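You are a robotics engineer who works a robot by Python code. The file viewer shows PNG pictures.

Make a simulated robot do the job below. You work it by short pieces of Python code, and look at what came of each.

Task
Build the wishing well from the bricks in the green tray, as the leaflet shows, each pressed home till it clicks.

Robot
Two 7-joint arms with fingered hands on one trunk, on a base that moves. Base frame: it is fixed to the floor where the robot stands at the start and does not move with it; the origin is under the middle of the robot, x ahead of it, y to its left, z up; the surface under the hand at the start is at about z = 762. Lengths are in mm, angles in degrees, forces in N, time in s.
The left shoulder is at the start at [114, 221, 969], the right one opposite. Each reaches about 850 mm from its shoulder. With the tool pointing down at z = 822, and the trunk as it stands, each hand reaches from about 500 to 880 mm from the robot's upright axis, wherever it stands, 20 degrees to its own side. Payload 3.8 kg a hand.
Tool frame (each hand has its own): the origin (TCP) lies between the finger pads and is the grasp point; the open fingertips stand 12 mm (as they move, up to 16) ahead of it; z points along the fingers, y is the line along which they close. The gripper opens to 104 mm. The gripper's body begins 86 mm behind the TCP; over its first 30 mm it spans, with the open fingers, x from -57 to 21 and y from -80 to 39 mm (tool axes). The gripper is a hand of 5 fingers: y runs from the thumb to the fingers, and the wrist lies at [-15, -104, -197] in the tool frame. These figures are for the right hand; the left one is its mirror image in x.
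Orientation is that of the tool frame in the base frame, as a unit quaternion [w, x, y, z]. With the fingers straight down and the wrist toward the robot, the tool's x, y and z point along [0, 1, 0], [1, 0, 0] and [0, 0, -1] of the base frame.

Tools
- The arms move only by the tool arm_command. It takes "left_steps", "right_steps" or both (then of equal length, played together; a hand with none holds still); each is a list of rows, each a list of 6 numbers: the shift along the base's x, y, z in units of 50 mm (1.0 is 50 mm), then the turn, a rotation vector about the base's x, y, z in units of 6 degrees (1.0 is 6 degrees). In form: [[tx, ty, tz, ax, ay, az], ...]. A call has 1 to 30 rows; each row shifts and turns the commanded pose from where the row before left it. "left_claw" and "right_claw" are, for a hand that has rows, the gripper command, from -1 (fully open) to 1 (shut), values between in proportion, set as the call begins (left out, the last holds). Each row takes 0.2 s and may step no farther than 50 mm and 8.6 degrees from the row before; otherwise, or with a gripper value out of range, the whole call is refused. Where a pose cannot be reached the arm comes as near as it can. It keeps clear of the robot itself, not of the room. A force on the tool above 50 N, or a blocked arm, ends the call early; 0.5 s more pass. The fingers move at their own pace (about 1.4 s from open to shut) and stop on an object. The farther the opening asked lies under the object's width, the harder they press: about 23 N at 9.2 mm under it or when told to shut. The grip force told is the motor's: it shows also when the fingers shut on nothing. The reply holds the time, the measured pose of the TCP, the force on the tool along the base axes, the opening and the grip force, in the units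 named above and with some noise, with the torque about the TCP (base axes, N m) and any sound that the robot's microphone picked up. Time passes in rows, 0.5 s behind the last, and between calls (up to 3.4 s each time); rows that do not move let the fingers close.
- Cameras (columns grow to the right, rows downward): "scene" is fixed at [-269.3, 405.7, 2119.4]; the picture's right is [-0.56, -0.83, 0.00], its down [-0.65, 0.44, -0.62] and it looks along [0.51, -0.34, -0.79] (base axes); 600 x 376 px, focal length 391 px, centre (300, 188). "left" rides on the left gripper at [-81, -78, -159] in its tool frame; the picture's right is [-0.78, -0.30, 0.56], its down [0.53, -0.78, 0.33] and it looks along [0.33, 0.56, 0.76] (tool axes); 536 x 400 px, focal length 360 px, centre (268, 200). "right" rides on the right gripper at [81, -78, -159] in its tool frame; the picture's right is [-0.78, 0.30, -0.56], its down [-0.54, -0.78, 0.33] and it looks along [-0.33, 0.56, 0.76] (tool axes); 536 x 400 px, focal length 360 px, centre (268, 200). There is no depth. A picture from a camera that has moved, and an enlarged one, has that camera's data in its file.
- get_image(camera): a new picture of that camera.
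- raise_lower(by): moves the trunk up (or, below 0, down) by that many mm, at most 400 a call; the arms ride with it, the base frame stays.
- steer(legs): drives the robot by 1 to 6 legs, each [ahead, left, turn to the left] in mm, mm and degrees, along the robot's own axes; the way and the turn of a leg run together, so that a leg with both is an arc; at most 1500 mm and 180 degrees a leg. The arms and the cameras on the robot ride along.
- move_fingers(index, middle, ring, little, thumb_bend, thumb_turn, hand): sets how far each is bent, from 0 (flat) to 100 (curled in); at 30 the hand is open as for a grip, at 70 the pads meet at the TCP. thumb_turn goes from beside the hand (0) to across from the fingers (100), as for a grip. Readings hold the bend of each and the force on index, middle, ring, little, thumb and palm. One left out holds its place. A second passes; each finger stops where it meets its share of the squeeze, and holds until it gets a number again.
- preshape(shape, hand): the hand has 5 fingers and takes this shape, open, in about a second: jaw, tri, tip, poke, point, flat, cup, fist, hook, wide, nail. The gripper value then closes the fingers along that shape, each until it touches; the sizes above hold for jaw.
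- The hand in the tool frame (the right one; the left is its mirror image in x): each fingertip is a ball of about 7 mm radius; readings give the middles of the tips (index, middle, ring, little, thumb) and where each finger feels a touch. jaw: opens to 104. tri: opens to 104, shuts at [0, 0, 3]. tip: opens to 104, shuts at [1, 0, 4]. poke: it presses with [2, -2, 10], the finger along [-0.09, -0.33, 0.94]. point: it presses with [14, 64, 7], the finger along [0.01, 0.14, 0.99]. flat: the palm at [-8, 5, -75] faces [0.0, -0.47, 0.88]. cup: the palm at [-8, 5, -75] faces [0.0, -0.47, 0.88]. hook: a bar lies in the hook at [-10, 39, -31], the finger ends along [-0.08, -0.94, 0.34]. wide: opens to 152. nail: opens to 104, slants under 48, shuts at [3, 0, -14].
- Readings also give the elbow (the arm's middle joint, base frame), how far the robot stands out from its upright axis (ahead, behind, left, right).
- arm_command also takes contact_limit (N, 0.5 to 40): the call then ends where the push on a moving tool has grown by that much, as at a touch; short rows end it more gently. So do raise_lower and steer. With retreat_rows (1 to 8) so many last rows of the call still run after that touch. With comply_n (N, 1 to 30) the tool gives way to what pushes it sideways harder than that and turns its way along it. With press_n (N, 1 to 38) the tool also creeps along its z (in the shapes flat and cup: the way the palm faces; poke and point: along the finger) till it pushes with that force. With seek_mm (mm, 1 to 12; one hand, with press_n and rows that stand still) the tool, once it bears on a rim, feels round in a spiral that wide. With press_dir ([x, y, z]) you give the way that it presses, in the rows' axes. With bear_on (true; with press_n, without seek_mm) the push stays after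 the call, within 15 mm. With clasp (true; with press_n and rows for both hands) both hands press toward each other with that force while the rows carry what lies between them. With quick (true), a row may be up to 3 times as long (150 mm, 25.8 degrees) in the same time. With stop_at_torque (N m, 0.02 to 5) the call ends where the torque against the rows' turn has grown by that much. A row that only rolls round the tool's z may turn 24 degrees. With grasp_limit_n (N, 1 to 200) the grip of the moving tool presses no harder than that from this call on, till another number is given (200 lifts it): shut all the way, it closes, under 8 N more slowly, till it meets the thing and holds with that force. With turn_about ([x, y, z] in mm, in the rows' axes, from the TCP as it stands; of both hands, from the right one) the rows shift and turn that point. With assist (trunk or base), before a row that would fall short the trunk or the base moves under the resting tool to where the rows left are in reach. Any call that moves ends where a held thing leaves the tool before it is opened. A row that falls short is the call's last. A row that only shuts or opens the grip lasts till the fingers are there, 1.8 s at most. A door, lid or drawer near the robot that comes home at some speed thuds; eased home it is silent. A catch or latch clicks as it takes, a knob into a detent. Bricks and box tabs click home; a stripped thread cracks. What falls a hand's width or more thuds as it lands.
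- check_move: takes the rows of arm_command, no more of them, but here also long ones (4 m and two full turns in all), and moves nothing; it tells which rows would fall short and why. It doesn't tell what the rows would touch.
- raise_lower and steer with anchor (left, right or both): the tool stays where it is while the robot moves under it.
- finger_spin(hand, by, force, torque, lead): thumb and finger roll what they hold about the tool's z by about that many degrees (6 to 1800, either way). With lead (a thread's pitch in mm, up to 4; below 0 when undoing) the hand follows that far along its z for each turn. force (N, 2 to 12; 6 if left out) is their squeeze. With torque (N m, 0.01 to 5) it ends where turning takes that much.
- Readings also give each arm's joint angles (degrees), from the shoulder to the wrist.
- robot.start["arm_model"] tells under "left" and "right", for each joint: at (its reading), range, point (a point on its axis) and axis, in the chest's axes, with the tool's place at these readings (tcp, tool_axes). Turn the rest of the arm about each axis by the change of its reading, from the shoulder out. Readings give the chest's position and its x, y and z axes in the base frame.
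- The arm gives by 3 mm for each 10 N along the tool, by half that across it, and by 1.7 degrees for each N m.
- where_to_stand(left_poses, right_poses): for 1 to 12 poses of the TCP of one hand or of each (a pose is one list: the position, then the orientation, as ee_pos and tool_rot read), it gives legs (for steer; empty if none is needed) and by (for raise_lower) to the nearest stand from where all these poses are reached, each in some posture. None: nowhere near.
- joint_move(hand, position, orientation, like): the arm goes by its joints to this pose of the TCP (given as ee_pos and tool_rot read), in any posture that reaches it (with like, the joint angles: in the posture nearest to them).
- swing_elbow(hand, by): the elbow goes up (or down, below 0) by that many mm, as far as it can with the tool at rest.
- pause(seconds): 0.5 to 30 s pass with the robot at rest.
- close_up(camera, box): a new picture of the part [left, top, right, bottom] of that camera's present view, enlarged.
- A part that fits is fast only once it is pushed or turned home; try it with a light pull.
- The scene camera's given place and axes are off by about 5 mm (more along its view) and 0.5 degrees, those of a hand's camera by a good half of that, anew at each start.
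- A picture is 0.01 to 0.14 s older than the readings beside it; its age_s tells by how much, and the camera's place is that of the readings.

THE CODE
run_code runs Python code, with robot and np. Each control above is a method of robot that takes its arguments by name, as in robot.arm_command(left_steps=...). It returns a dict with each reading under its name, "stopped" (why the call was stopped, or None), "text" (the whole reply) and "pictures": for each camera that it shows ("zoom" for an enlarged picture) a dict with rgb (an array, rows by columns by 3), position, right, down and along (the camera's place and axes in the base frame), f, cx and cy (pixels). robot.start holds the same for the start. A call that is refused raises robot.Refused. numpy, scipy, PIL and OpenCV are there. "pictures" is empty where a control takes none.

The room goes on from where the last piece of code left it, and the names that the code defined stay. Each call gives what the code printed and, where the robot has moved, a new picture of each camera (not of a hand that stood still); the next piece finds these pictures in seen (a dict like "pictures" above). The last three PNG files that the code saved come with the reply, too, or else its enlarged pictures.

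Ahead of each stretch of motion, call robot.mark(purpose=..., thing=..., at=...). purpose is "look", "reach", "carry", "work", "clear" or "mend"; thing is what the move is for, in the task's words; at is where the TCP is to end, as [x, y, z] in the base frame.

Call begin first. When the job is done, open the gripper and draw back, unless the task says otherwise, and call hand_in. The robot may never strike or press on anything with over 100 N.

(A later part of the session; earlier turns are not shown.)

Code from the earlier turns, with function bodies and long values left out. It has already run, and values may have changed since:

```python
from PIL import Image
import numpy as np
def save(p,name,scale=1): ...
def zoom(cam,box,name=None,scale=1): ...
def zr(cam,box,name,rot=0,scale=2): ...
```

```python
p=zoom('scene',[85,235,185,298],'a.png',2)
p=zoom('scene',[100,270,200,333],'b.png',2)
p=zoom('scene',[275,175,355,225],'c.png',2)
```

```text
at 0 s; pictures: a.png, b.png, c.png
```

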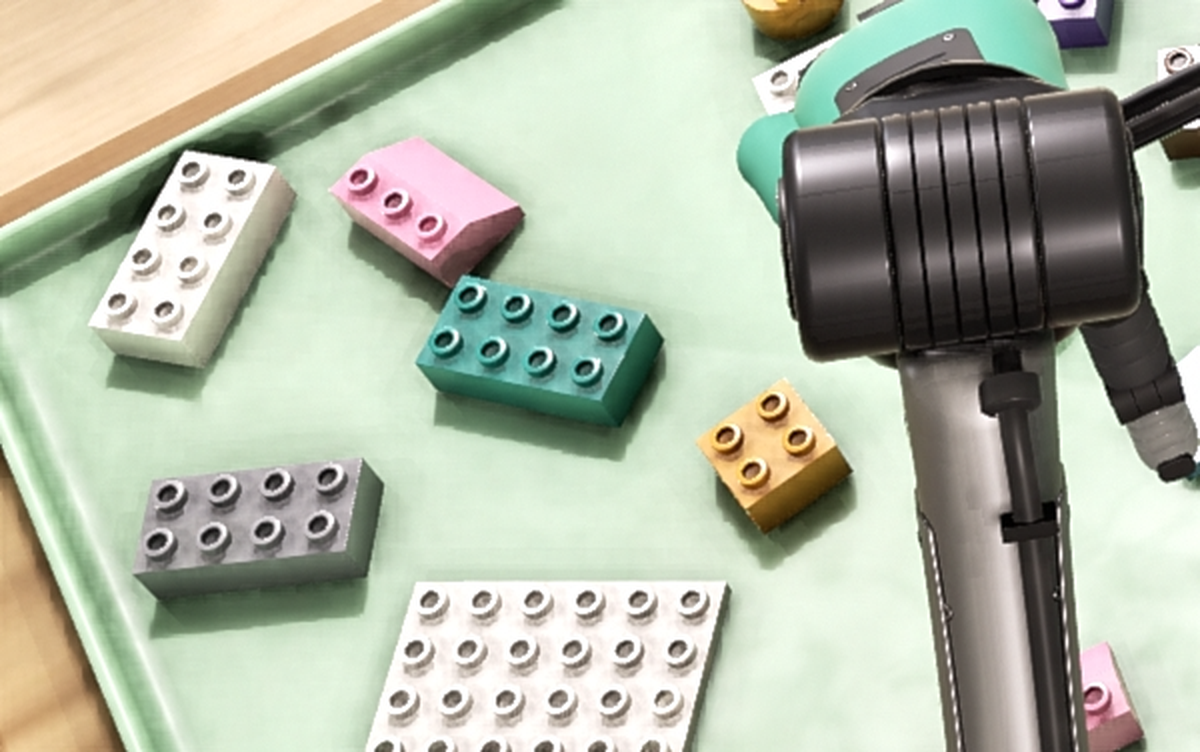

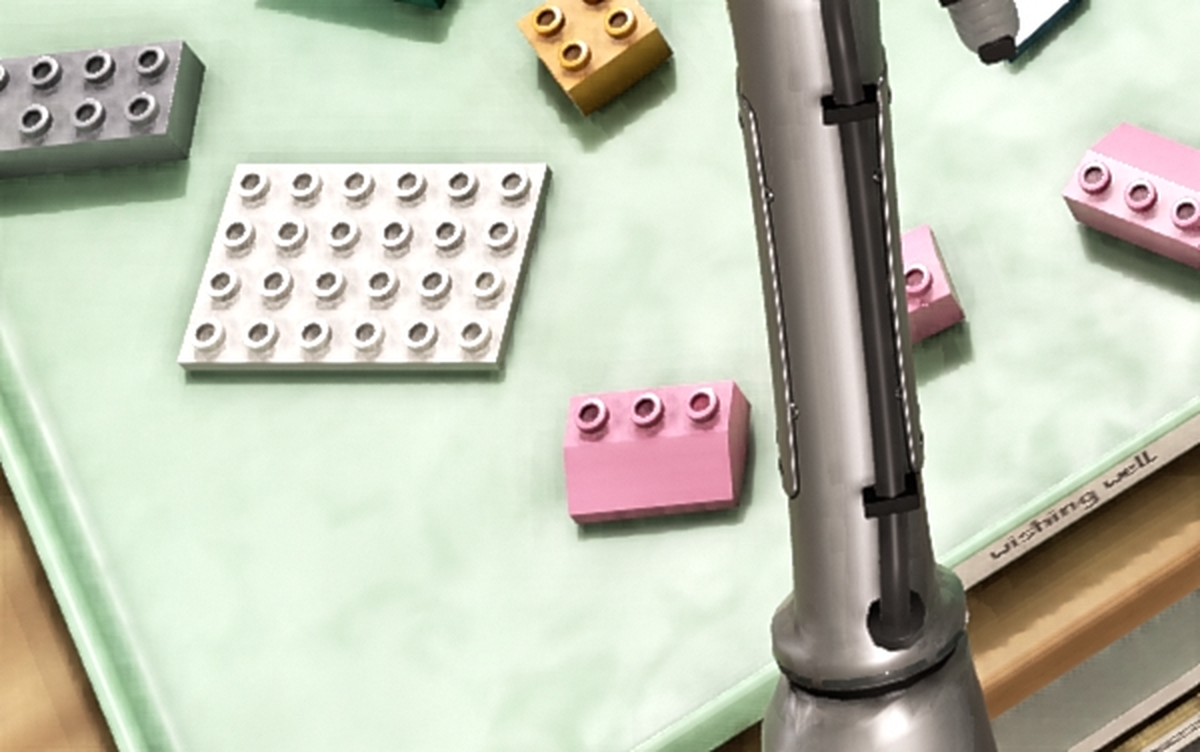

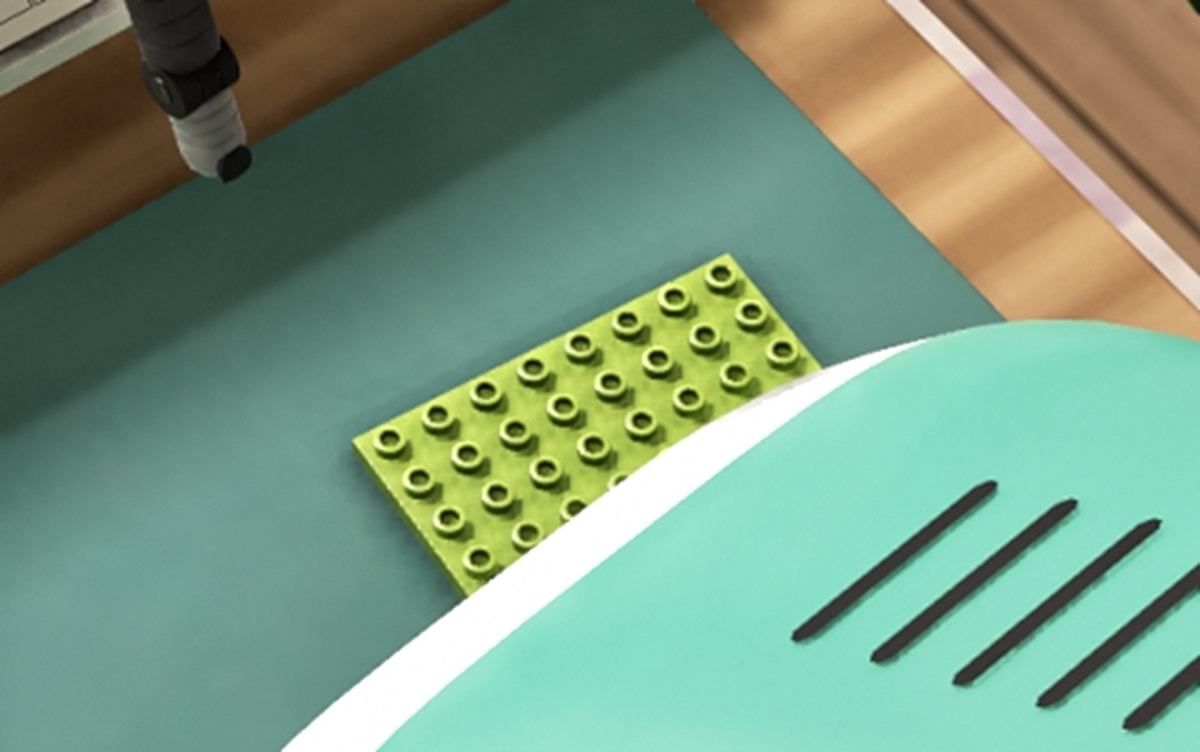

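```python
import cv2
from scipy.spatial.transform import Rotation as Rot
def proj(p,X):
    X=np.asarray(X,float); d=X-p['position']
    z=d@p['along']
    return np.stack([p['cx']+p['f']*(d@p['right'])/z, p['cy']+p['f']*(d@p['down'])/z],-1)
def ray(p,uv):
    uv=np.asarray(uv,float)
    d=p['along']+((uv[...,0:1]-p['cx'])/p['f'])*p['right']+((uv[...,1:2]-p['cy'])/p['f'])*p['down']
    return d
def unproj(p,uv,z):
    d=ray(p,uv); t=(z-p['position'][2])/d[...,2:3]
    return p['position']+t*d
def ortho(p,x0,x1,y0,y1,z,s=2,grid=50,name=None,off=0.5):
    # picture: up = +x, left = +y
    H=int((x1-x0)*s); W=int((y1-y0)*s)
    xs=x1-(np.arange(H)+0.5)/s; ys=y1-(np.arange(W)+0.5)/s
    X,Y=np.meshgrid(xs,ys,indexing='ij')
    uv=proj(p,np.stack([X,Y,np.full_like(X,z)],-1))-off
    im=cv2.remap(p['rgb'].astype(np.uint8),uv[...,0].astype(np.float32),uv[...,1].astype(np.float32),cv2.INTER_CUBIC)
    im=np.ascontiguousarray(im)
    if grid:
        for x in range(int(np.ceil(x0/grid)*grid),int(x1)+1,grid):
            r=int((x1-x)*s); cv2.line(im,(0,r),(W,r),(255,0,0),1); cv2.putText(im,str(x),(2,r-2),0,0.45,(0,0,255),1)
        for y in range(int(np.ceil(y0/grid)*grid),int(y1)+1,grid):
            c=int((y1-y)*s); cv2.line(im,(c,0),(c,H),(255,0,0),1); cv2.putText(im,str(y),(c+2,12),0,0.45,(0,0,255),1)
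    if name: Image.fromarray(im).save(name)
    return im
ps=zoom('scene',[70,190,260,360])
ortho(ps,250,750,150,750,783,2,name='a.png')
pl=robot.get_image(camera='left')['pictures']['left']
ortho(pl,250,750,150,750,783,2,name='b.png')
ps2=zoom('scene',[190,130,390,290])
ortho(ps2,200,800,-350,250,765,2,name='c.png');
```

```text
at 0 s; pictures: a.png, b.png, c.png
```

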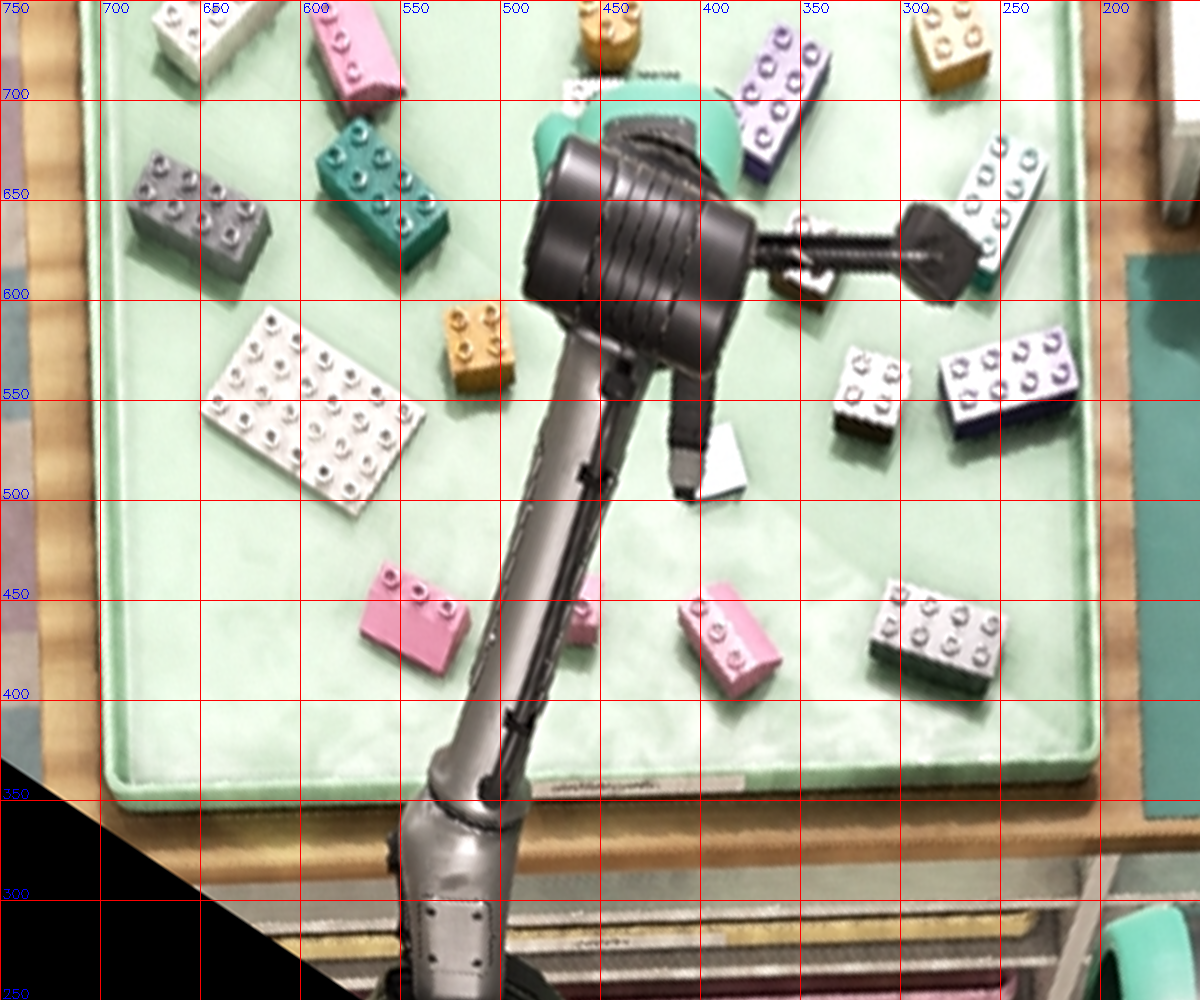

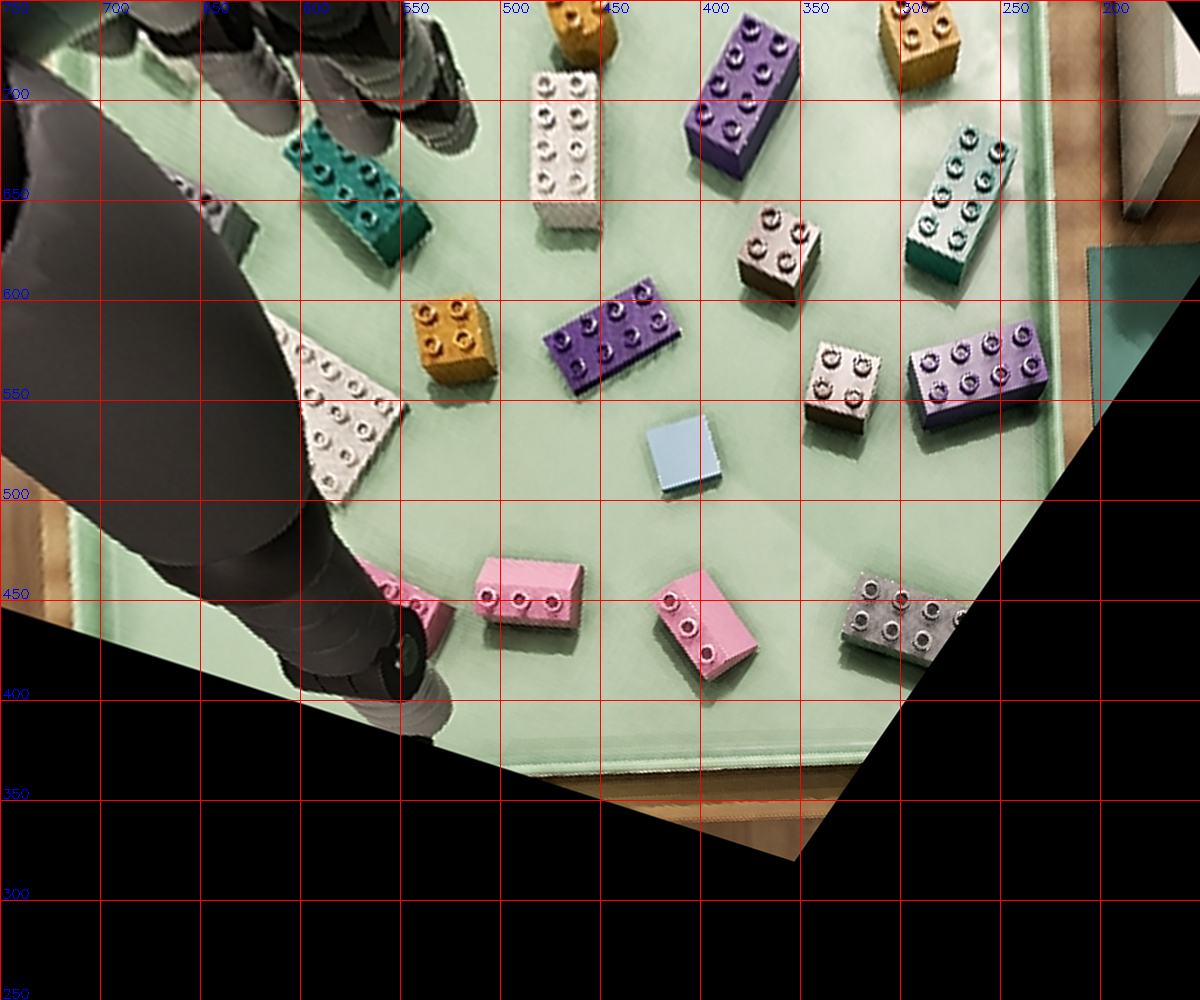

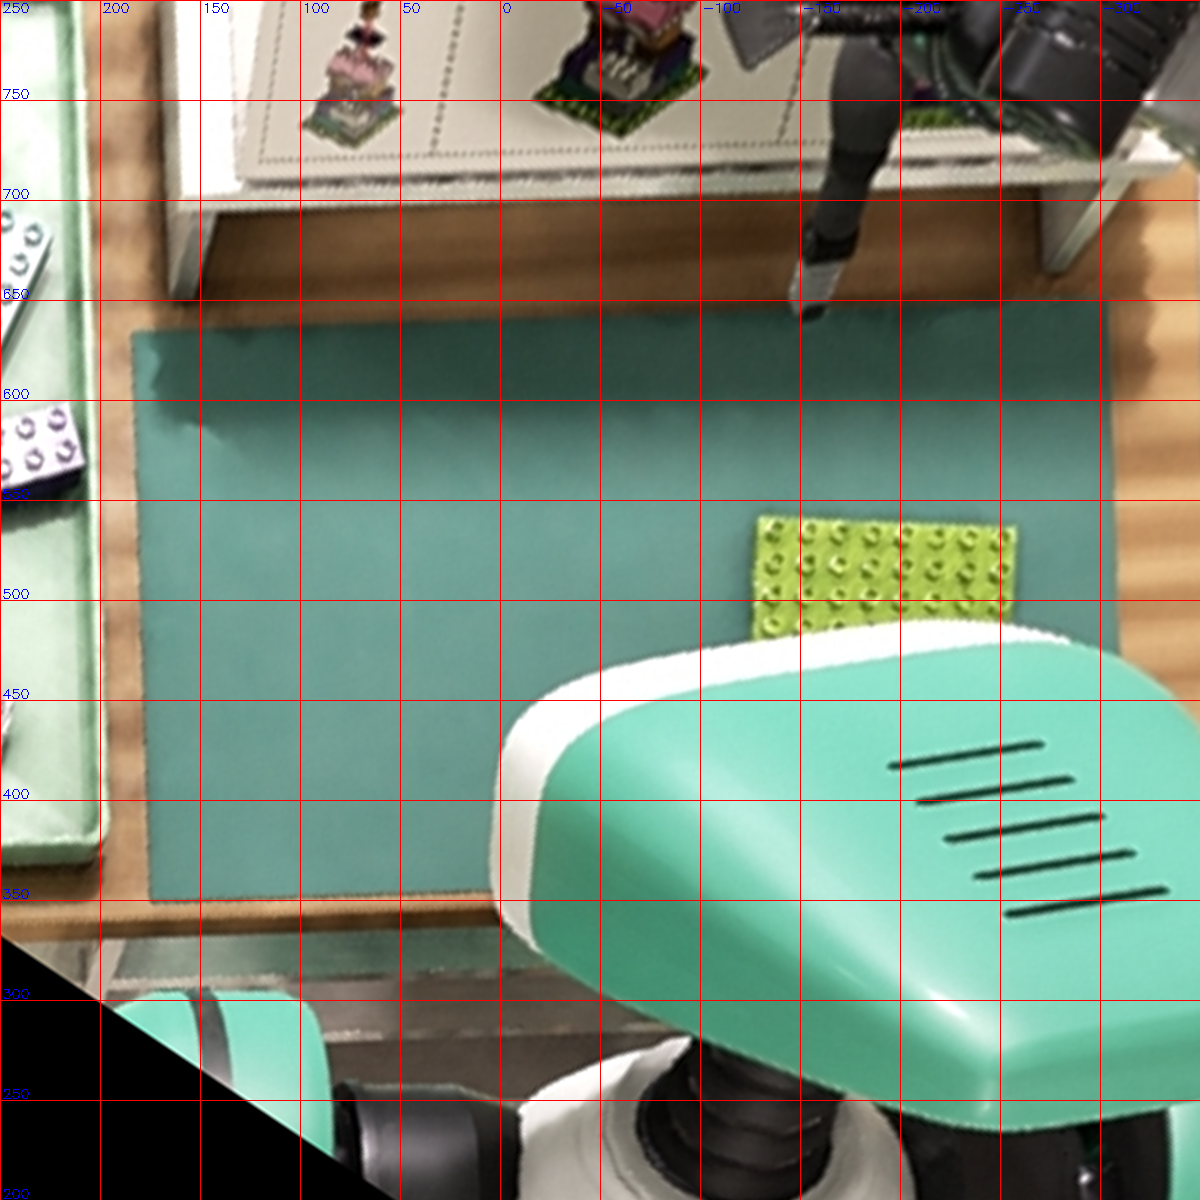

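```python
for i in range(4):
    r=robot.get_image(camera='left'); p=r['pictures']['left']
    print(p['position'],p['right'],p['along'],p['f'],[k for k in r.keys()])
def zoom_at(cam,X,w=89,p0=None):
    if p0 is None: p0=robot.get_image(camera=cam)['pictures'][cam]
    H,W=p0['rgb'].shape[:2]
    u,v=proj(p0,X); h=w*H/W
    l=int(round(np.clip(u-w/2,0,W-w))); t=int(round(np.clip(v-h/2,0,H-h)))
    return zoom(cam,[l,t,l+w,t+int(round(h))])
z1=zoom_at('left',[262,565,780],p0=p); save(z1,'a.png',2); print({a:b for a,b in z1.items() if a!='rgb'})
z2=zoom_at('left',[400,440,780],p0=p); save(z2,'b.png',2)
z3=zoom_at('left',[425,550,770],w=100,p0=p); save(z3,'c.png',2)
```

```text
[ 347.7  336.  1194.1] [-0.295  -0.7755 -0.5582] [ 0.5563  0.3357 -0.7602] 360.3 ['stopped', 'text', 'taken', 'pictures']
[ 347.7  336.  1194.1] [-0.295  -0.7755 -0.5582] [ 0.5563  0.3357 -0.7602] 360.3 ['stopped', 'text', 'taken', 'pictures']
[ 347.7  336.  1194.1] [-0.295  -0.7755 -0.5582] [ 0.5563  0.3357 -0.7602] 360.3 ['stopped', 'text', 'taken', 'pictures']
[ 347.7  336.  1194.1] [-0.295  -0.7755 -0.5582] [ 0.5563  0.3357 -0.7602] 360.3 ['stopped', 'text', 'taken', 'pictures']
{'position': array([ 347.7,  336. , 1194.1]), 'right': array([-0.295 , -0.7755, -0.5582]), 'down': array([-0.7769,  0.5347, -0.3324]), 'along': array([ 0.5563,  0.3357, -0.7602]), 'f': 2170.0, 'cx': -228.9, 'cy': -804.5, 'age_s': 0.073}
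at 0 s; pictures: a.png, b.png, c.png
```

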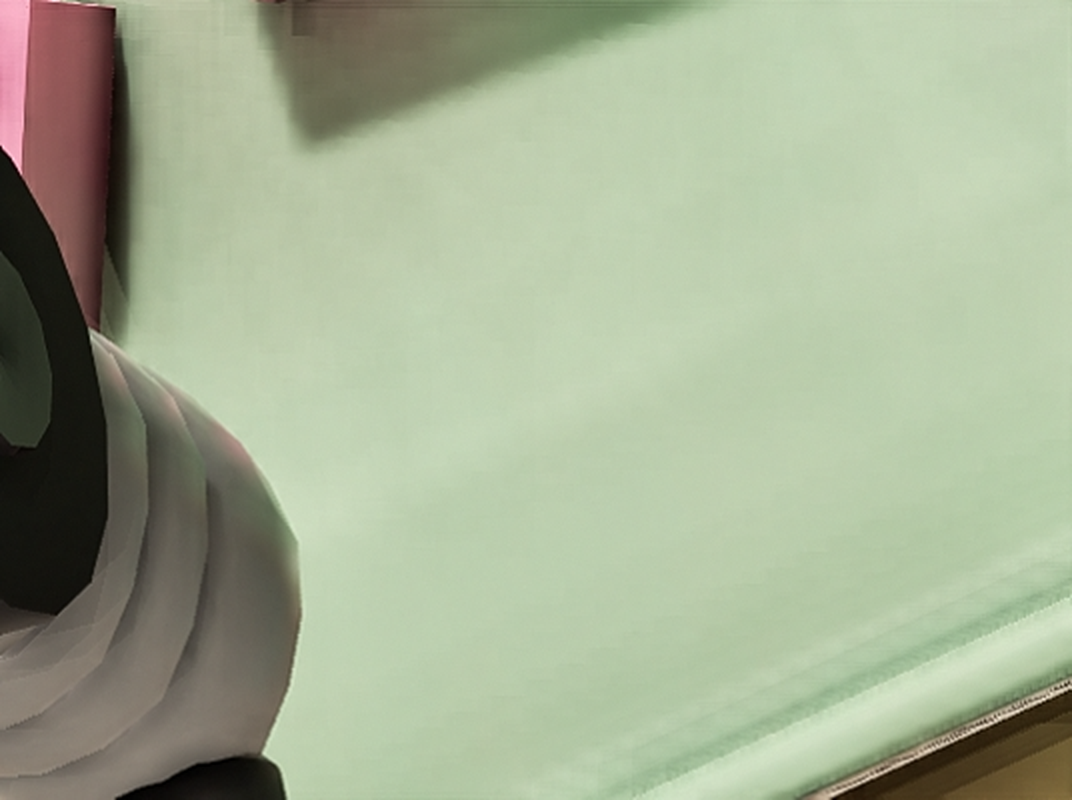

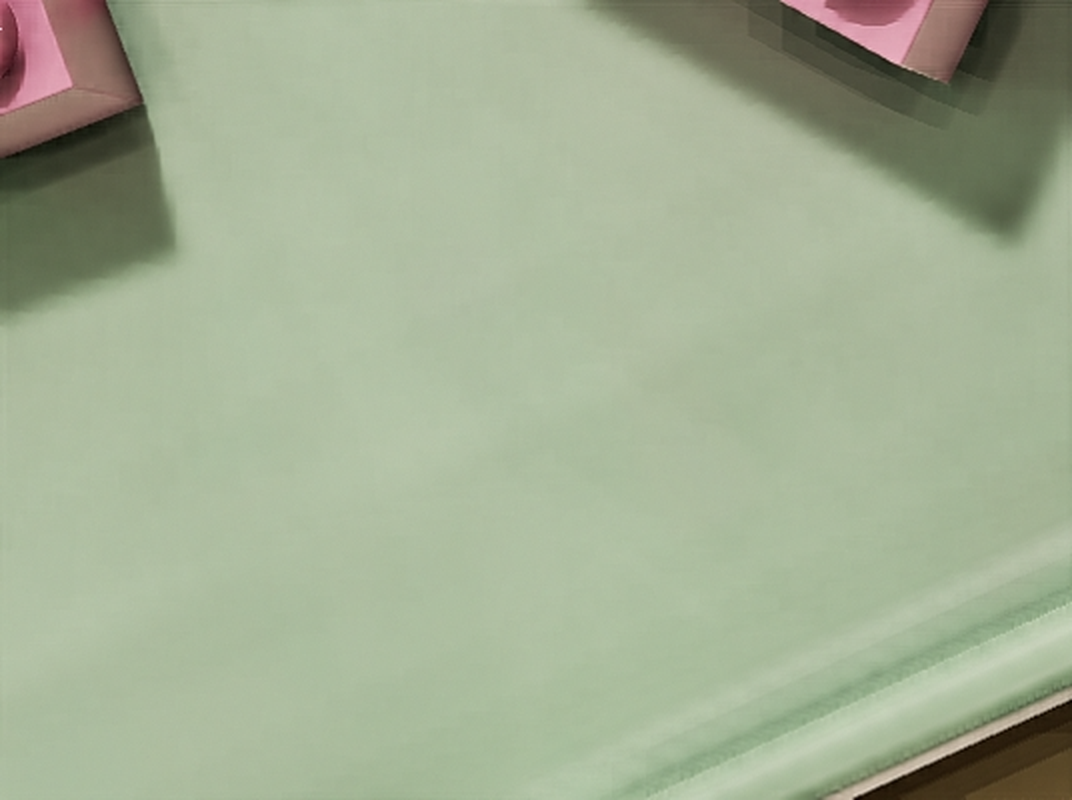

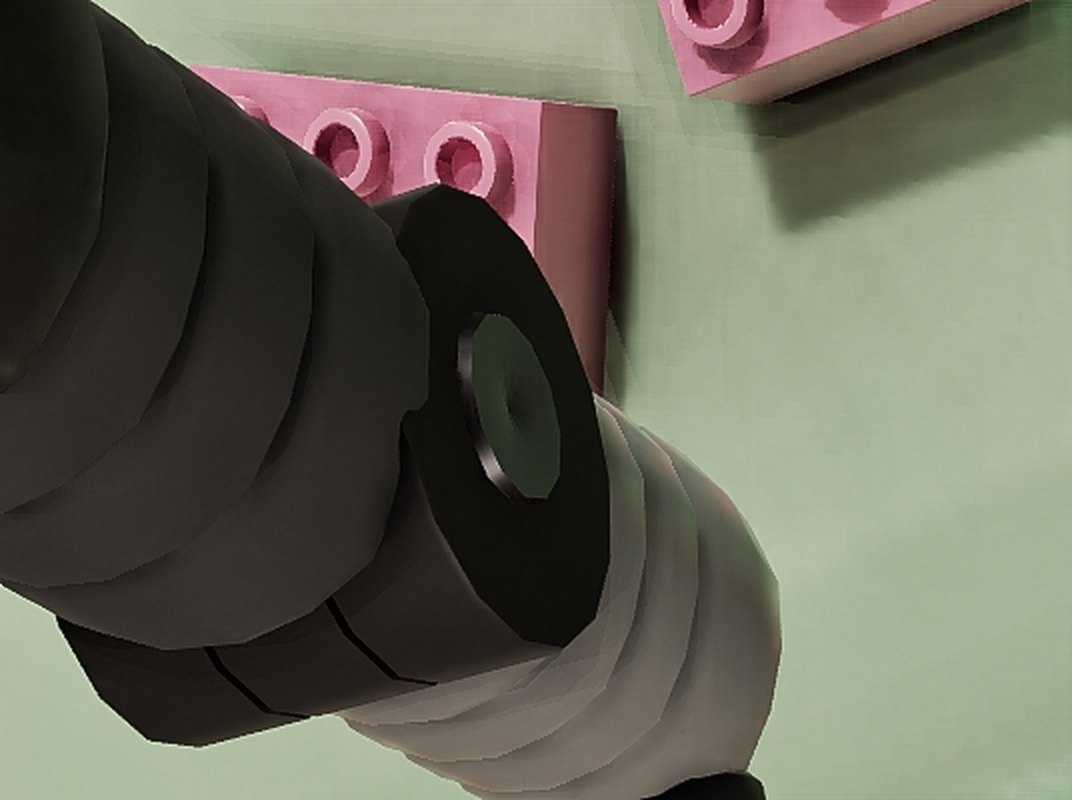

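```python
z1=zoom_at('left',[565,262,780],p0=p); save(z1,'a.png',2); print({a:b for a,b in z1.items() if a!='rgb'})
z2=zoom_at('left',[440,400,780],p0=p); save(z2,'b.png',2)
z3=zoom_at('left',[550,425,770],w=100,p0=p); save(z3,'c.png',2)
```

```text
{'position': array([ 347.7,  336. , 1194.1]), 'right': array([-0.295 , -0.7755, -0.5582]), 'down': array([-0.7769,  0.5347, -0.3324]), 'along': array([ 0.5563,  0.3357, -0.7602]), 'f': 2170.0, 'cx': -915.4, 'cy': 573.4, 'age_s': 0.073}
at 0 s; pictures: a.png, b.png, c.png
```

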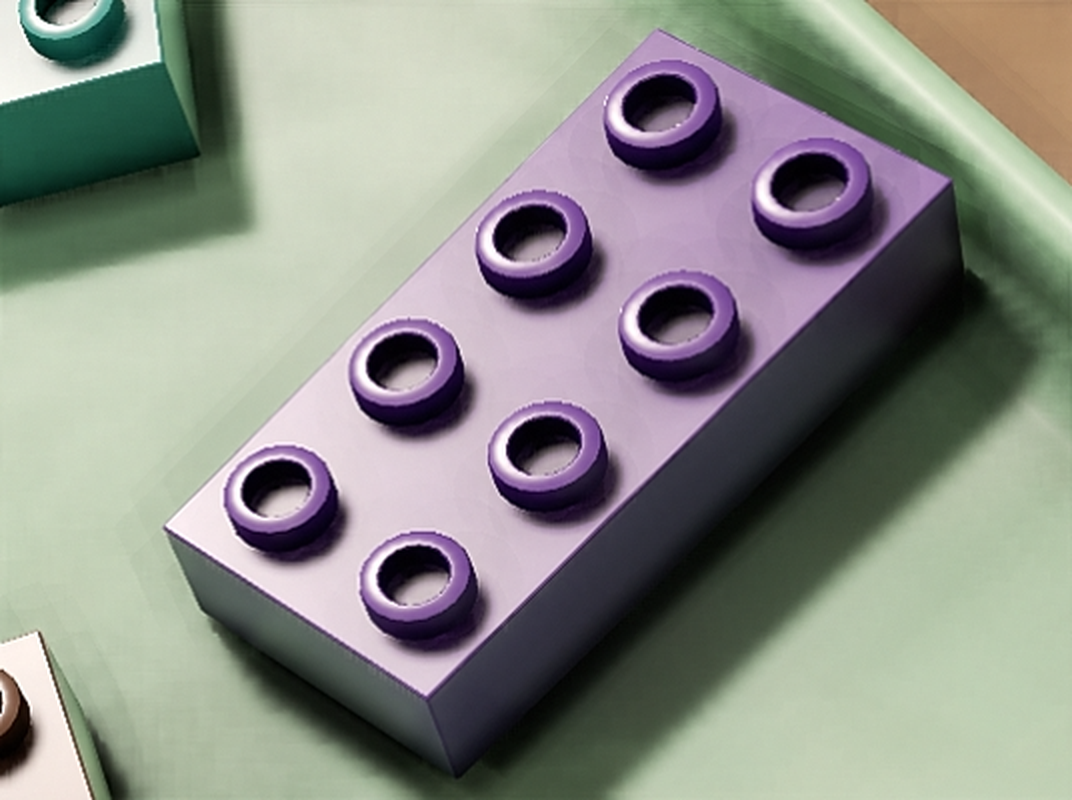

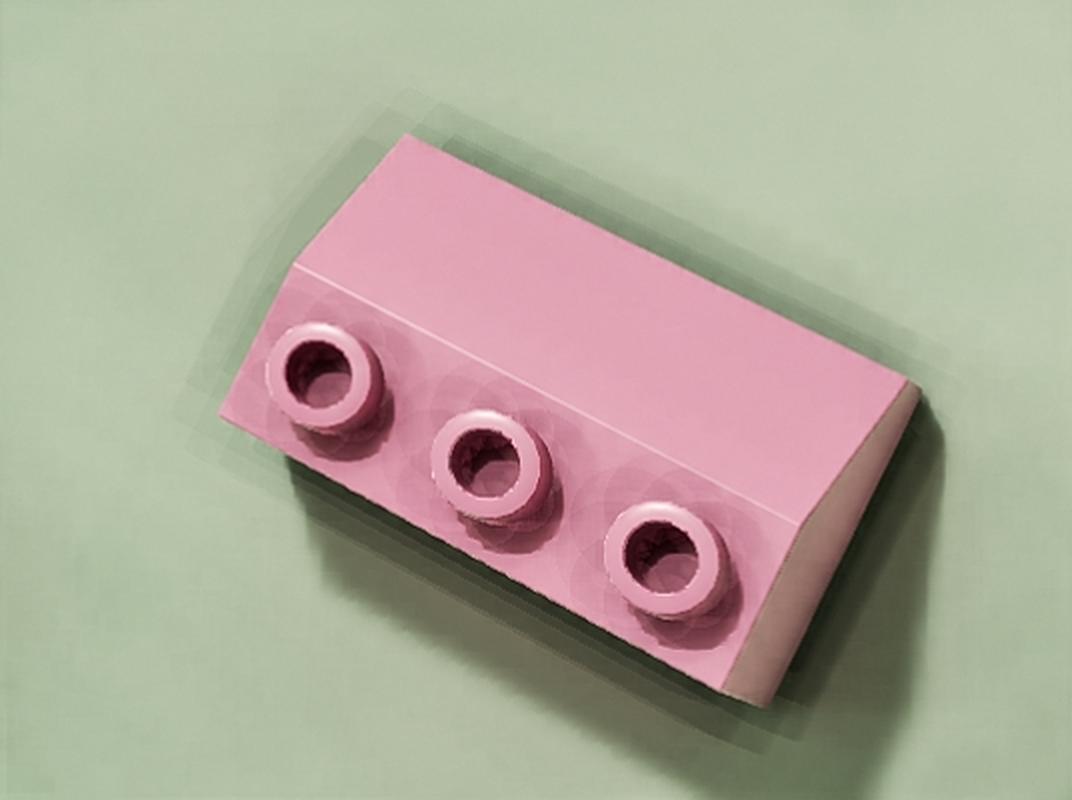

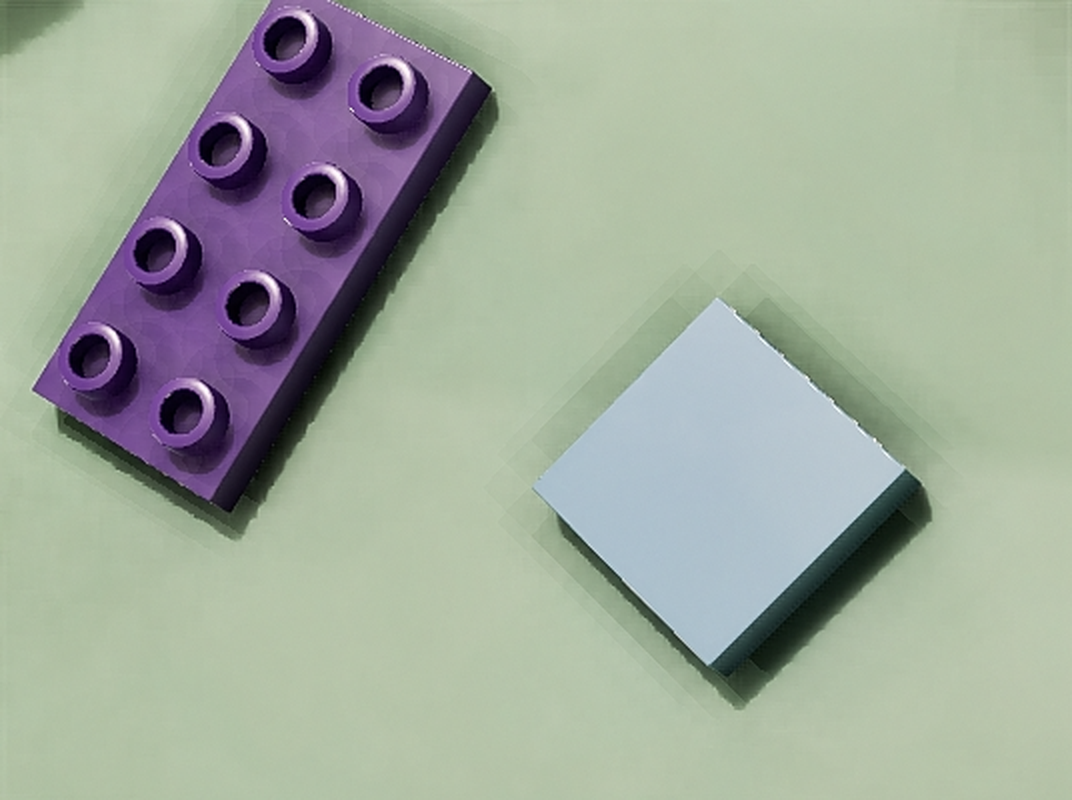

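```python
lib = r'''
import numpy as np, cv2
from PIL import Image
from scipy.optimize import least_squares
from scipy.ndimage import map_coordinates, gaussian_filter
from scipy.spatial.transform import Rotation as Rot
DIM=dict(P=16.0,H=19.2,Hp=6.4,sh=4.5,ro=4.7,ri=3.0,gap=0.1,lip=3.2)
KINDS={'b24':(4,2,'H',1),'b22':(2,2,'H',1),'p24':(4,2,'Hp',1),'p46':(6,4,'Hp',1),'base':(8,8,'Hp',1),'tile':(2,2,'Hp',0),'slope':(3,2,'H',1),'round':(2,2,'H',1)}
def studs_of(kind,D=None):
    D=D or DIM; n,m,h,s=KINDS[kind]; P=D['P']
    if not s: return np.zeros((0,2))
    js=[0] if kind=='slope' else range(m)
    return np.array([[(i-(n-1)/2)*P,(j-(m-1)/2)*P] for i in range(n) for j in js])
def model(kind,D=None,step=1.5,ncirc=16):
    # rows: point(3) tangent(3) n1(3) n2(3) type ; slope: studs at -b, slope falls toward +b
    D=D or DIM; n,m,h,s=KINDS[kind]; H=D[h]; a=n*D['P']/2-D['gap']; b=m*D['P']/2-D['gap']
    out=[]
    def seg(p,q,n1,n2,t,L):
        p=np.array(p,float);q=np.array(q,float);k=max(2,int(L/step)); T=(q-p)/np.linalg.norm(q-p)
        for f in (np.arange(k)+.5)/k: out.append([*(p+f*(q-p)),*T,*n1,*n2,t])
    Z=(0,0,1);O=(0,0,0);La=n*16;Lb=m*16;Lh=19 if h=='H' else 6
    if kind=='round':
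        for th in np.arange(64)*2*np.pi/64:
            c,s_=np.cos(th),np.sin(th)
            out.append([a*c,a*s_,H,-s_,c,0,*Z,c,s_,0,0]); out.append([a*c,a*s_,0,-s_,c,0,c,s_,0,*O,1])
    elif kind=='slope':
        l=D['lip']; S=np.array([0,H-l,b]);S=S/np.linalg.norm(S)
        seg((-a,-b,H),(a,-b,H),Z,(0,-1,0),0,La); seg((-a,0,H),(a,0,H),Z,S,0,La)
        seg((-a,b,l),(a,b,l),S,(0,1,0),0,La); seg((-a,b,0),(a,b,0),(0,1,0),O,1,La); seg((-a,-b,0),(a,-b,0),(0,-1,0),O,1,La)
        for sg in(-1,1):
            N=(sg,0,0)
            seg((sg*a,-b,H),(sg*a,0,H),Z,N,0,16); seg((sg*a,0,H),(sg*a,b,l),S,N,0,22); seg((sg*a,-b,0),(sg*a,b,0),N,O,1,32)
            seg((sg*a,-b,0),(sg*a,-b,H),N,(0,-1,0),2,19)
    else:
        for sg in(-1,1):
            seg((-a,sg*b,H),(a,sg*b,H),Z,(0,sg,0),0,La); seg((sg*a,-b,H),(sg*a,b,H),Z,(sg,0,0),0,Lb)
            seg((-a,sg*b,0),(a,sg*b,0),(0,sg,0),O,1,La); seg((sg*a,-b,0),(sg*a,b,0),(sg,0,0),O,1,Lb)
            for s2 in(-1,1): seg((sg*a,s2*b,0),(sg*a,s2*b,H),(sg,0,0),(0,s2,0),2,Lh)
    for x,y in studs_of(kind,D):
        for th in np.arange(ncirc)*2*np.pi/ncirc:
            c,s_=np.cos(th),np.sin(th)
            out.append([x+D['ri']*c,y+D['ri']*s_,H+D['sh'],-s_,c,0,*Z,*O,3])
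            out.append([x+D['ro']*c,y+D['ro']*s_,H+D['sh'],-s_,c,0,-c,-s_,0,*O,4])
            out.append([x+D['ro']*c,y+D['ro']*s_,H,-s_,c,0,c,s_,0,*O,5])
    return np.array(out)
def T_of(x,y,z,yaw=0,rx=0,ry=0):
    T=np.eye(4); T[:3,:3]=(Rot.from_rotvec(np.radians([rx,ry,0]))*Rot.from_euler('z',yaw,degrees=True)).as_matrix(); T[:3,3]=[x,y,z]; return T
def desc(T):
    R=T[:3,:3]; z=R[:,2]; ax=np.cross([0,0,1],z); s=np.linalg.norm(ax); rv=ax/s*np.arctan2(s,z[2]) if s>1e-9 else np.zeros(3)
    Rz=Rot.from_rotvec(-rv).as_matrix()@R
    return np.array([*T[:3,3],np.degrees(np.arctan2(Rz[1,0],Rz[0,0])),*np.degrees(rv[:2])])
def tp(T,P): return np.asarray(P,float)@T[:3,:3].T+T[:3,3]
def proj(p,X):
    X=np.asarray(X,float); d=X-p['position']; z=d@p['along']
    return np.stack([p['cx']+p['f']*(d@p['right'])/z, p['cy']+p['f']*(d@p['down'])/z],-1)
def occluded_by(X,C,kind,T,eps=0.25):
    Ti=np.linalg.inv(T); x=tp(Ti,X); c=tp(Ti,C); d=c-x; d/=np.linalg.norm(d,axis=1,keepdims=True)
    n,m,h,s=KINDS[kind]; H=DIM[h]; a=n*8-DIM['gap']-eps; b=m*8-DIM['gap']-eps
    pl=[((1,0,0),a),((-1,0,0),a),((0,1,0),b),((0,-1,0),b),((0,0,1),H-eps),((0,0,-1),-eps)]
    if kind=='slope':
        S=np.array([0,H-DIM['lip'],b]);S=S/np.linalg.norm(S); pl.append((S,S[2]*H-eps))
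    if kind=='round':
        pl=pl[4:]+[((np.cos(t),np.sin(t),0),a-.3) for t in np.arange(16)*np.pi/8]
    t0=np.zeros(len(x)); t1=np.full(len(x),1e4)
    for N,o in pl:
        N=np.array(N,float); dn=d@N; dn=np.where(abs(dn)<1e-9,1e-9,dn); t=(o-x@N)/dn
        t1=np.where(dn>0,np.minimum(t1,t),t1); t0=np.where(dn<0,np.maximum(t0,t),t0)
    occ=t1>t0
    S=studs_of(kind)
    if len(S):
        ta=np.maximum((H-x[:,2])/d[:,2],0); tb=(H+DIM['sh']-eps-x[:,2])/d[:,2]
        ok=tb>ta
        A=x[:,:2]+ta[:,None]*d[:,:2]; B=x[:,:2]+tb[:,None]*d[:,:2]; AB=B-A
        f=np.clip(((S[None]-A[:,None])*AB[:,None]).sum(-1)/((AB**2).sum(-1)[:,None]+1e-9),0,1)
        dist=np.linalg.norm(A[:,None]+f[...,None]*AB[:,None]-S[None],axis=-1).min(1)
        occ|=ok&(dist<DIM['ro']-eps)
    return occ
def occ_caps(X,C,caps):
    occ=np.zeros(len(X),bool); d=C-X; L=np.linalg.norm(d,axis=1); d=d/L[:,None]
    for A,B,r0,r1 in caps:
        k=int(np.linalg.norm(B-A)/4)+2
        for f in np.linspace(0,1,k):
            Q=A+f*(B-A); t=np.clip(((Q-X)*d).sum(1),0,L)
            occ|=np.linalg.norm(X+t[:,None]*d-Q,axis=1)<r0+f*(r1-r0)
    return occ
def visible(p,kind,M,T,others=(),caps=(),types=None):
    X=tp(T,M[:,:3]); v=p['position']-X; v/=np.linalg.norm(v,axis=1,keepdims=True)
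    f1=((M[:,6:9]@T[:3,:3].T)*v).sum(1); f2=((M[:,9:12]@T[:3,:3].T)*v).sum(1)
    vis=(f1>0.12)|(f2>0.12)
    uv=proj(p,X); H,W=p['rgb'].shape[:2]
    vis&=(uv[:,0]>4)&(uv[:,0]<W-4)&(uv[:,1]>4)&(uv[:,1]<H-4)&((X-p['position'])@p['along']>20)
    if types is not None: vis&=np.isin(M[:,12],types)
    i=np.where(vis)[0]
    if len(i):
        o=occluded_by(X[i],p['position'],kind,T)
        for k2,T2 in others: o|=occluded_by(X[i],p['position'],k2,T2,eps=-0.0 if k2!='base' else 0.25)
        if len(caps): o|=occ_caps(X[i],p['position'],caps)
        vis[i[o]]=False
    return vis
def prep(p):
    if '_g' not in p:
        a=np.sqrt(p['rgb'].astype(np.float32)/255+0.01)
        p['_g']=[gaussian_filter(a[...,c],0.7) for c in range(3)]
    return p['_g']
def search(p,X,Tn,rng_mm,thr=0.012):
    g=prep(p); uv=proj(p,X); t=proj(p,X+0.1*Tn)-uv; t/=np.linalg.norm(t,axis=1,keepdims=True)+1e-12
    n=np.stack([-t[:,1],t[:,0]],1); sc=p['f']/((X-p['position'])@p['along'])
    R=max(1.5,rng_mm*np.median(sc)); s=np.arange(-int(R*2)-2,int(R*2)+3)*0.5
    pr=0
    for dt in(-1.2,0,1.2):
        q=uv[:,None]+s[None,:,None]*n[:,None]+dt*t[:,None]-0.5
        pr=pr+np.stack([map_coordinates(c,[q[...,1],q[...,0]],order=1,mode='nearest') for c in g],-1)/3
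    G=np.linalg.norm(pr[:,2:]-pr[:,:-2],axis=-1); s=s[1:-1]
    pk=(G[:,1:-1]>=G[:,:-2])&(G[:,1:-1]>G[:,2:]); 
    Wt=np.sqrt(G[:,1:-1])*np.exp(-0.5*(s[1:-1]/(0.7*R))**2)*pk*(G[:,1:-1]>thr)
    j=Wt.argmax(1)+1; ii=np.arange(len(X)); ok=Wt.max(1)>0
    a,b,c=G[ii,j-1],G[ii,j],G[ii,j+1]; off=s[j]+0.25*(a-c)/np.where(abs(a-2*b+c)>1e-9,a-2*b+c,-1e-9)
    return uv+off[:,None]*n,n,ok,np.minimum(1,b/0.05),sc
def fit(build,x0,rngs=(3,2,1.2,0.7,0.5,0.4),prior=None,types=None,fs=0.12):
    # build(x)-> list of (pic,kind,M,T,others,caps)
    x=np.array(x0,float)
    for rg in rngs:
        C=[]
        for (p,kind,M,T,oth,caps) in build(x):
            v=np.where(visible(p,kind,M,T,oth,caps,types))[0]
            if len(v)==0: C.append(None); continue
            q,n,ok,w,sc=search(p,tp(T,M[v,:3]),M[v,3:6]@T[:3,:3].T,rg)
            C.append((v[ok],q[ok],n[ok],w[ok]/sc[ok],len(v)))
        def res(x):
            r=[]
            for (p,kind,M,T,oth,caps),c in zip(build(x),C):
                if c is None: continue
                v,q,n,w,_=c; r.append(((proj(p,tp(T,M[v,:3]))-q)*n).sum(1)*w)
            r=np.concatenate(r); s=max(fs,rg*0.25)
            r=np.sign(r)*s*np.sqrt(np.log1p((r/s)**2))
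            return np.concatenate([r,prior(x)]) if prior else r
        o=least_squares(res,x,x_scale=1.0,diff_step=None,max_nfev=20); x=o.x
    r=o.fun; nv=sum(c[4] for c in C if c is not None)
    try: sd=np.sqrt(np.diag(np.linalg.inv(o.jac.T@o.jac)))*0.25
    except Exception: sd=None
    return x,dict(rms=round(float(np.sqrt(np.mean(r**2))),3),n=len(r),nv=nv,sd=None if sd is None else sd.round(2),C=C)
def overlay(items,name=None,scale=2,p=None):
    p=p or items[0][0]
    im=cv2.resize(p['rgb'].astype(np.uint8),None,fx=scale,fy=scale,interpolation=cv2.INTER_CUBIC)
    for (pp,kind,M,T,oth,caps) in items:
        if pp['rgb'] is not p['rgb']: continue
        v=visible(pp,kind,M,T,oth,caps)
        for u in proj(pp,tp(T,M[v,:3]))*scale-0.5: cv2.circle(im,(int(round(u[0]*8)),int(round(u[1]*8))),10,(255,0,0),-1,cv2.LINE_AA,3)
    if name: Image.fromarray(im).save(name)
    return im
'''
open('vis.py','w').write(lib); exec(lib)
np.set_printoptions(suppress=True,precision=2,linewidth=200)
z4=zoom_at('left',[650,270,780],p0=p)
init=[('b24',z1,565,262,-73),('slope',z2,438,398,-152),('tile',z3,523,408,8),('p24',z3,582,444,-62),('b24',z4,652,268,-25)]
MOD={k:model(k) for k in KINDS}
out=[]
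for k,z,x,y,yaw in init:
    b=lambda q:[(z,k,MOD[k],T_of(*q),(),())]
    c=unproj(z,proj(z,[x,y,783]),764+DIM[KINDS[k][2]])
    out.append(overlay(b([c[0],c[1],764,yaw]),scale=1))
Image.fromarray(np.vstack([np.hstack(out[:2]),np.hstack(out[2:4])])).save('a.png')
```

```text
at 0 s; pictures: a.png
```

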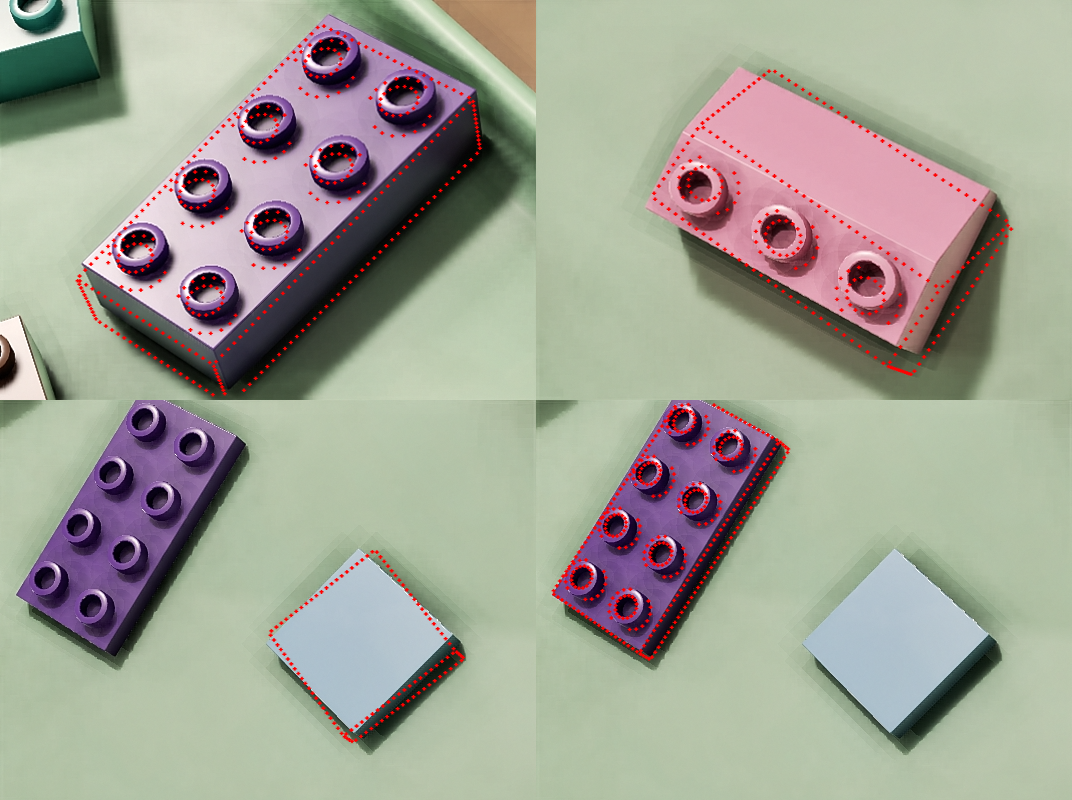

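```python
Q=[]
for k,z,x,y,yaw in init:
    c=unproj(z,proj(z,[x,y,783]),764+DIM[KINDS[k][2]])
    b=lambda q:[(z,k,MOD[k],T_of(q[0],q[1],764,q[2]),(),())]
    best=None
    for dx,dy in[(0,0),(1.5,1.5),(1.5,0),(0,1.5)]:
        q,inf=fit(b,[c[0]+dx,c[1]+dy,yaw])
        if best is None or inf['rms']<best[1]['rms']: best=(q,inf)
    q,inf=best
    b2=lambda q:[(z,k,MOD[k],T_of(*q),(),())]
    q2,inf2=fit(b2,[q[0],q[1],764,q[2]],rngs=(1,.7,.5,.4))
    print(k,q,inf['rms'],inf['n'],inf['nv'],q2,inf2['rms'],inf2['sd']); Q.append(q)
keys=['H','Hp','sh','ro','ri','gap','lip']
def ball(x):
    D=dict(DIM); D.update(dict(zip(keys,x[:7])))
    Ms={k:model(k,D) for k in set(i[0] for i in init)}
    return [(z,k,Ms[k],T_of(x[8+3*i],x[9+3*i],x[7],x[10+3*i]),(),()) for i,(k,z,*_) in enumerate(init)]
x,inf=fit(ball,[DIM[k] for k in keys]+[764]+list(np.concatenate(Q)),rngs=(1,.7,.5,.4))
print(x,inf['rms'],inf['sd'])
it=ball(x); out=[overlay([i],scale=1) for i in it]
Image.fromarray(np.vstack([np.hstack(out[:2]),np.hstack(out[2:4])])).save('a.png')
```

```text
b24 [566.51 260.22 -74.06] 0.104 413 458 [568.95 259.46 759.75 -74.15] 0.105 [0.18 0.07 0.34 0.08]
slope [ 438.63  397.61 -144.72] 0.076 177 257 [ 438.89  397.78  763.05 -144.65] 0.083 [0.17 0.12 0.75 0.12]
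tile [529.43 410.6   16.22] 0.101 113 113 [530.92 411.2  760.27  16.18] 0.062 [0.33 0.14 0.78 0.18]
p24 [590.04 447.78 -59.91] 0.102 389 401 [590.97 448.26 762.43 -59.87] 0.101 [0.26 0.13 0.45 0.08]
b24 [653.53 268.78 -25.18] 0.09 367 409 [657.07 268.04 759.48 -25.12] 0.11 [0.32 0.07 0.43 0.07]
[ 1.90e+01  6.22e+00  3.33e+00  4.70e+00 -1.97e+12  3.47e-01  1.25e+01  7.65e+02  5.66e+02  2.60e+02 -7.42e+01  4.39e+02  3.98e+02 -1.45e+02  5.29e+02  4.10e+02  1.62e+01  5.89e+02  4.48e+02
 -5.98e+01  6.53e+02  2.69e+02 -2.50e+01] 0.074 None
at 0 s; pictures: a.png
```

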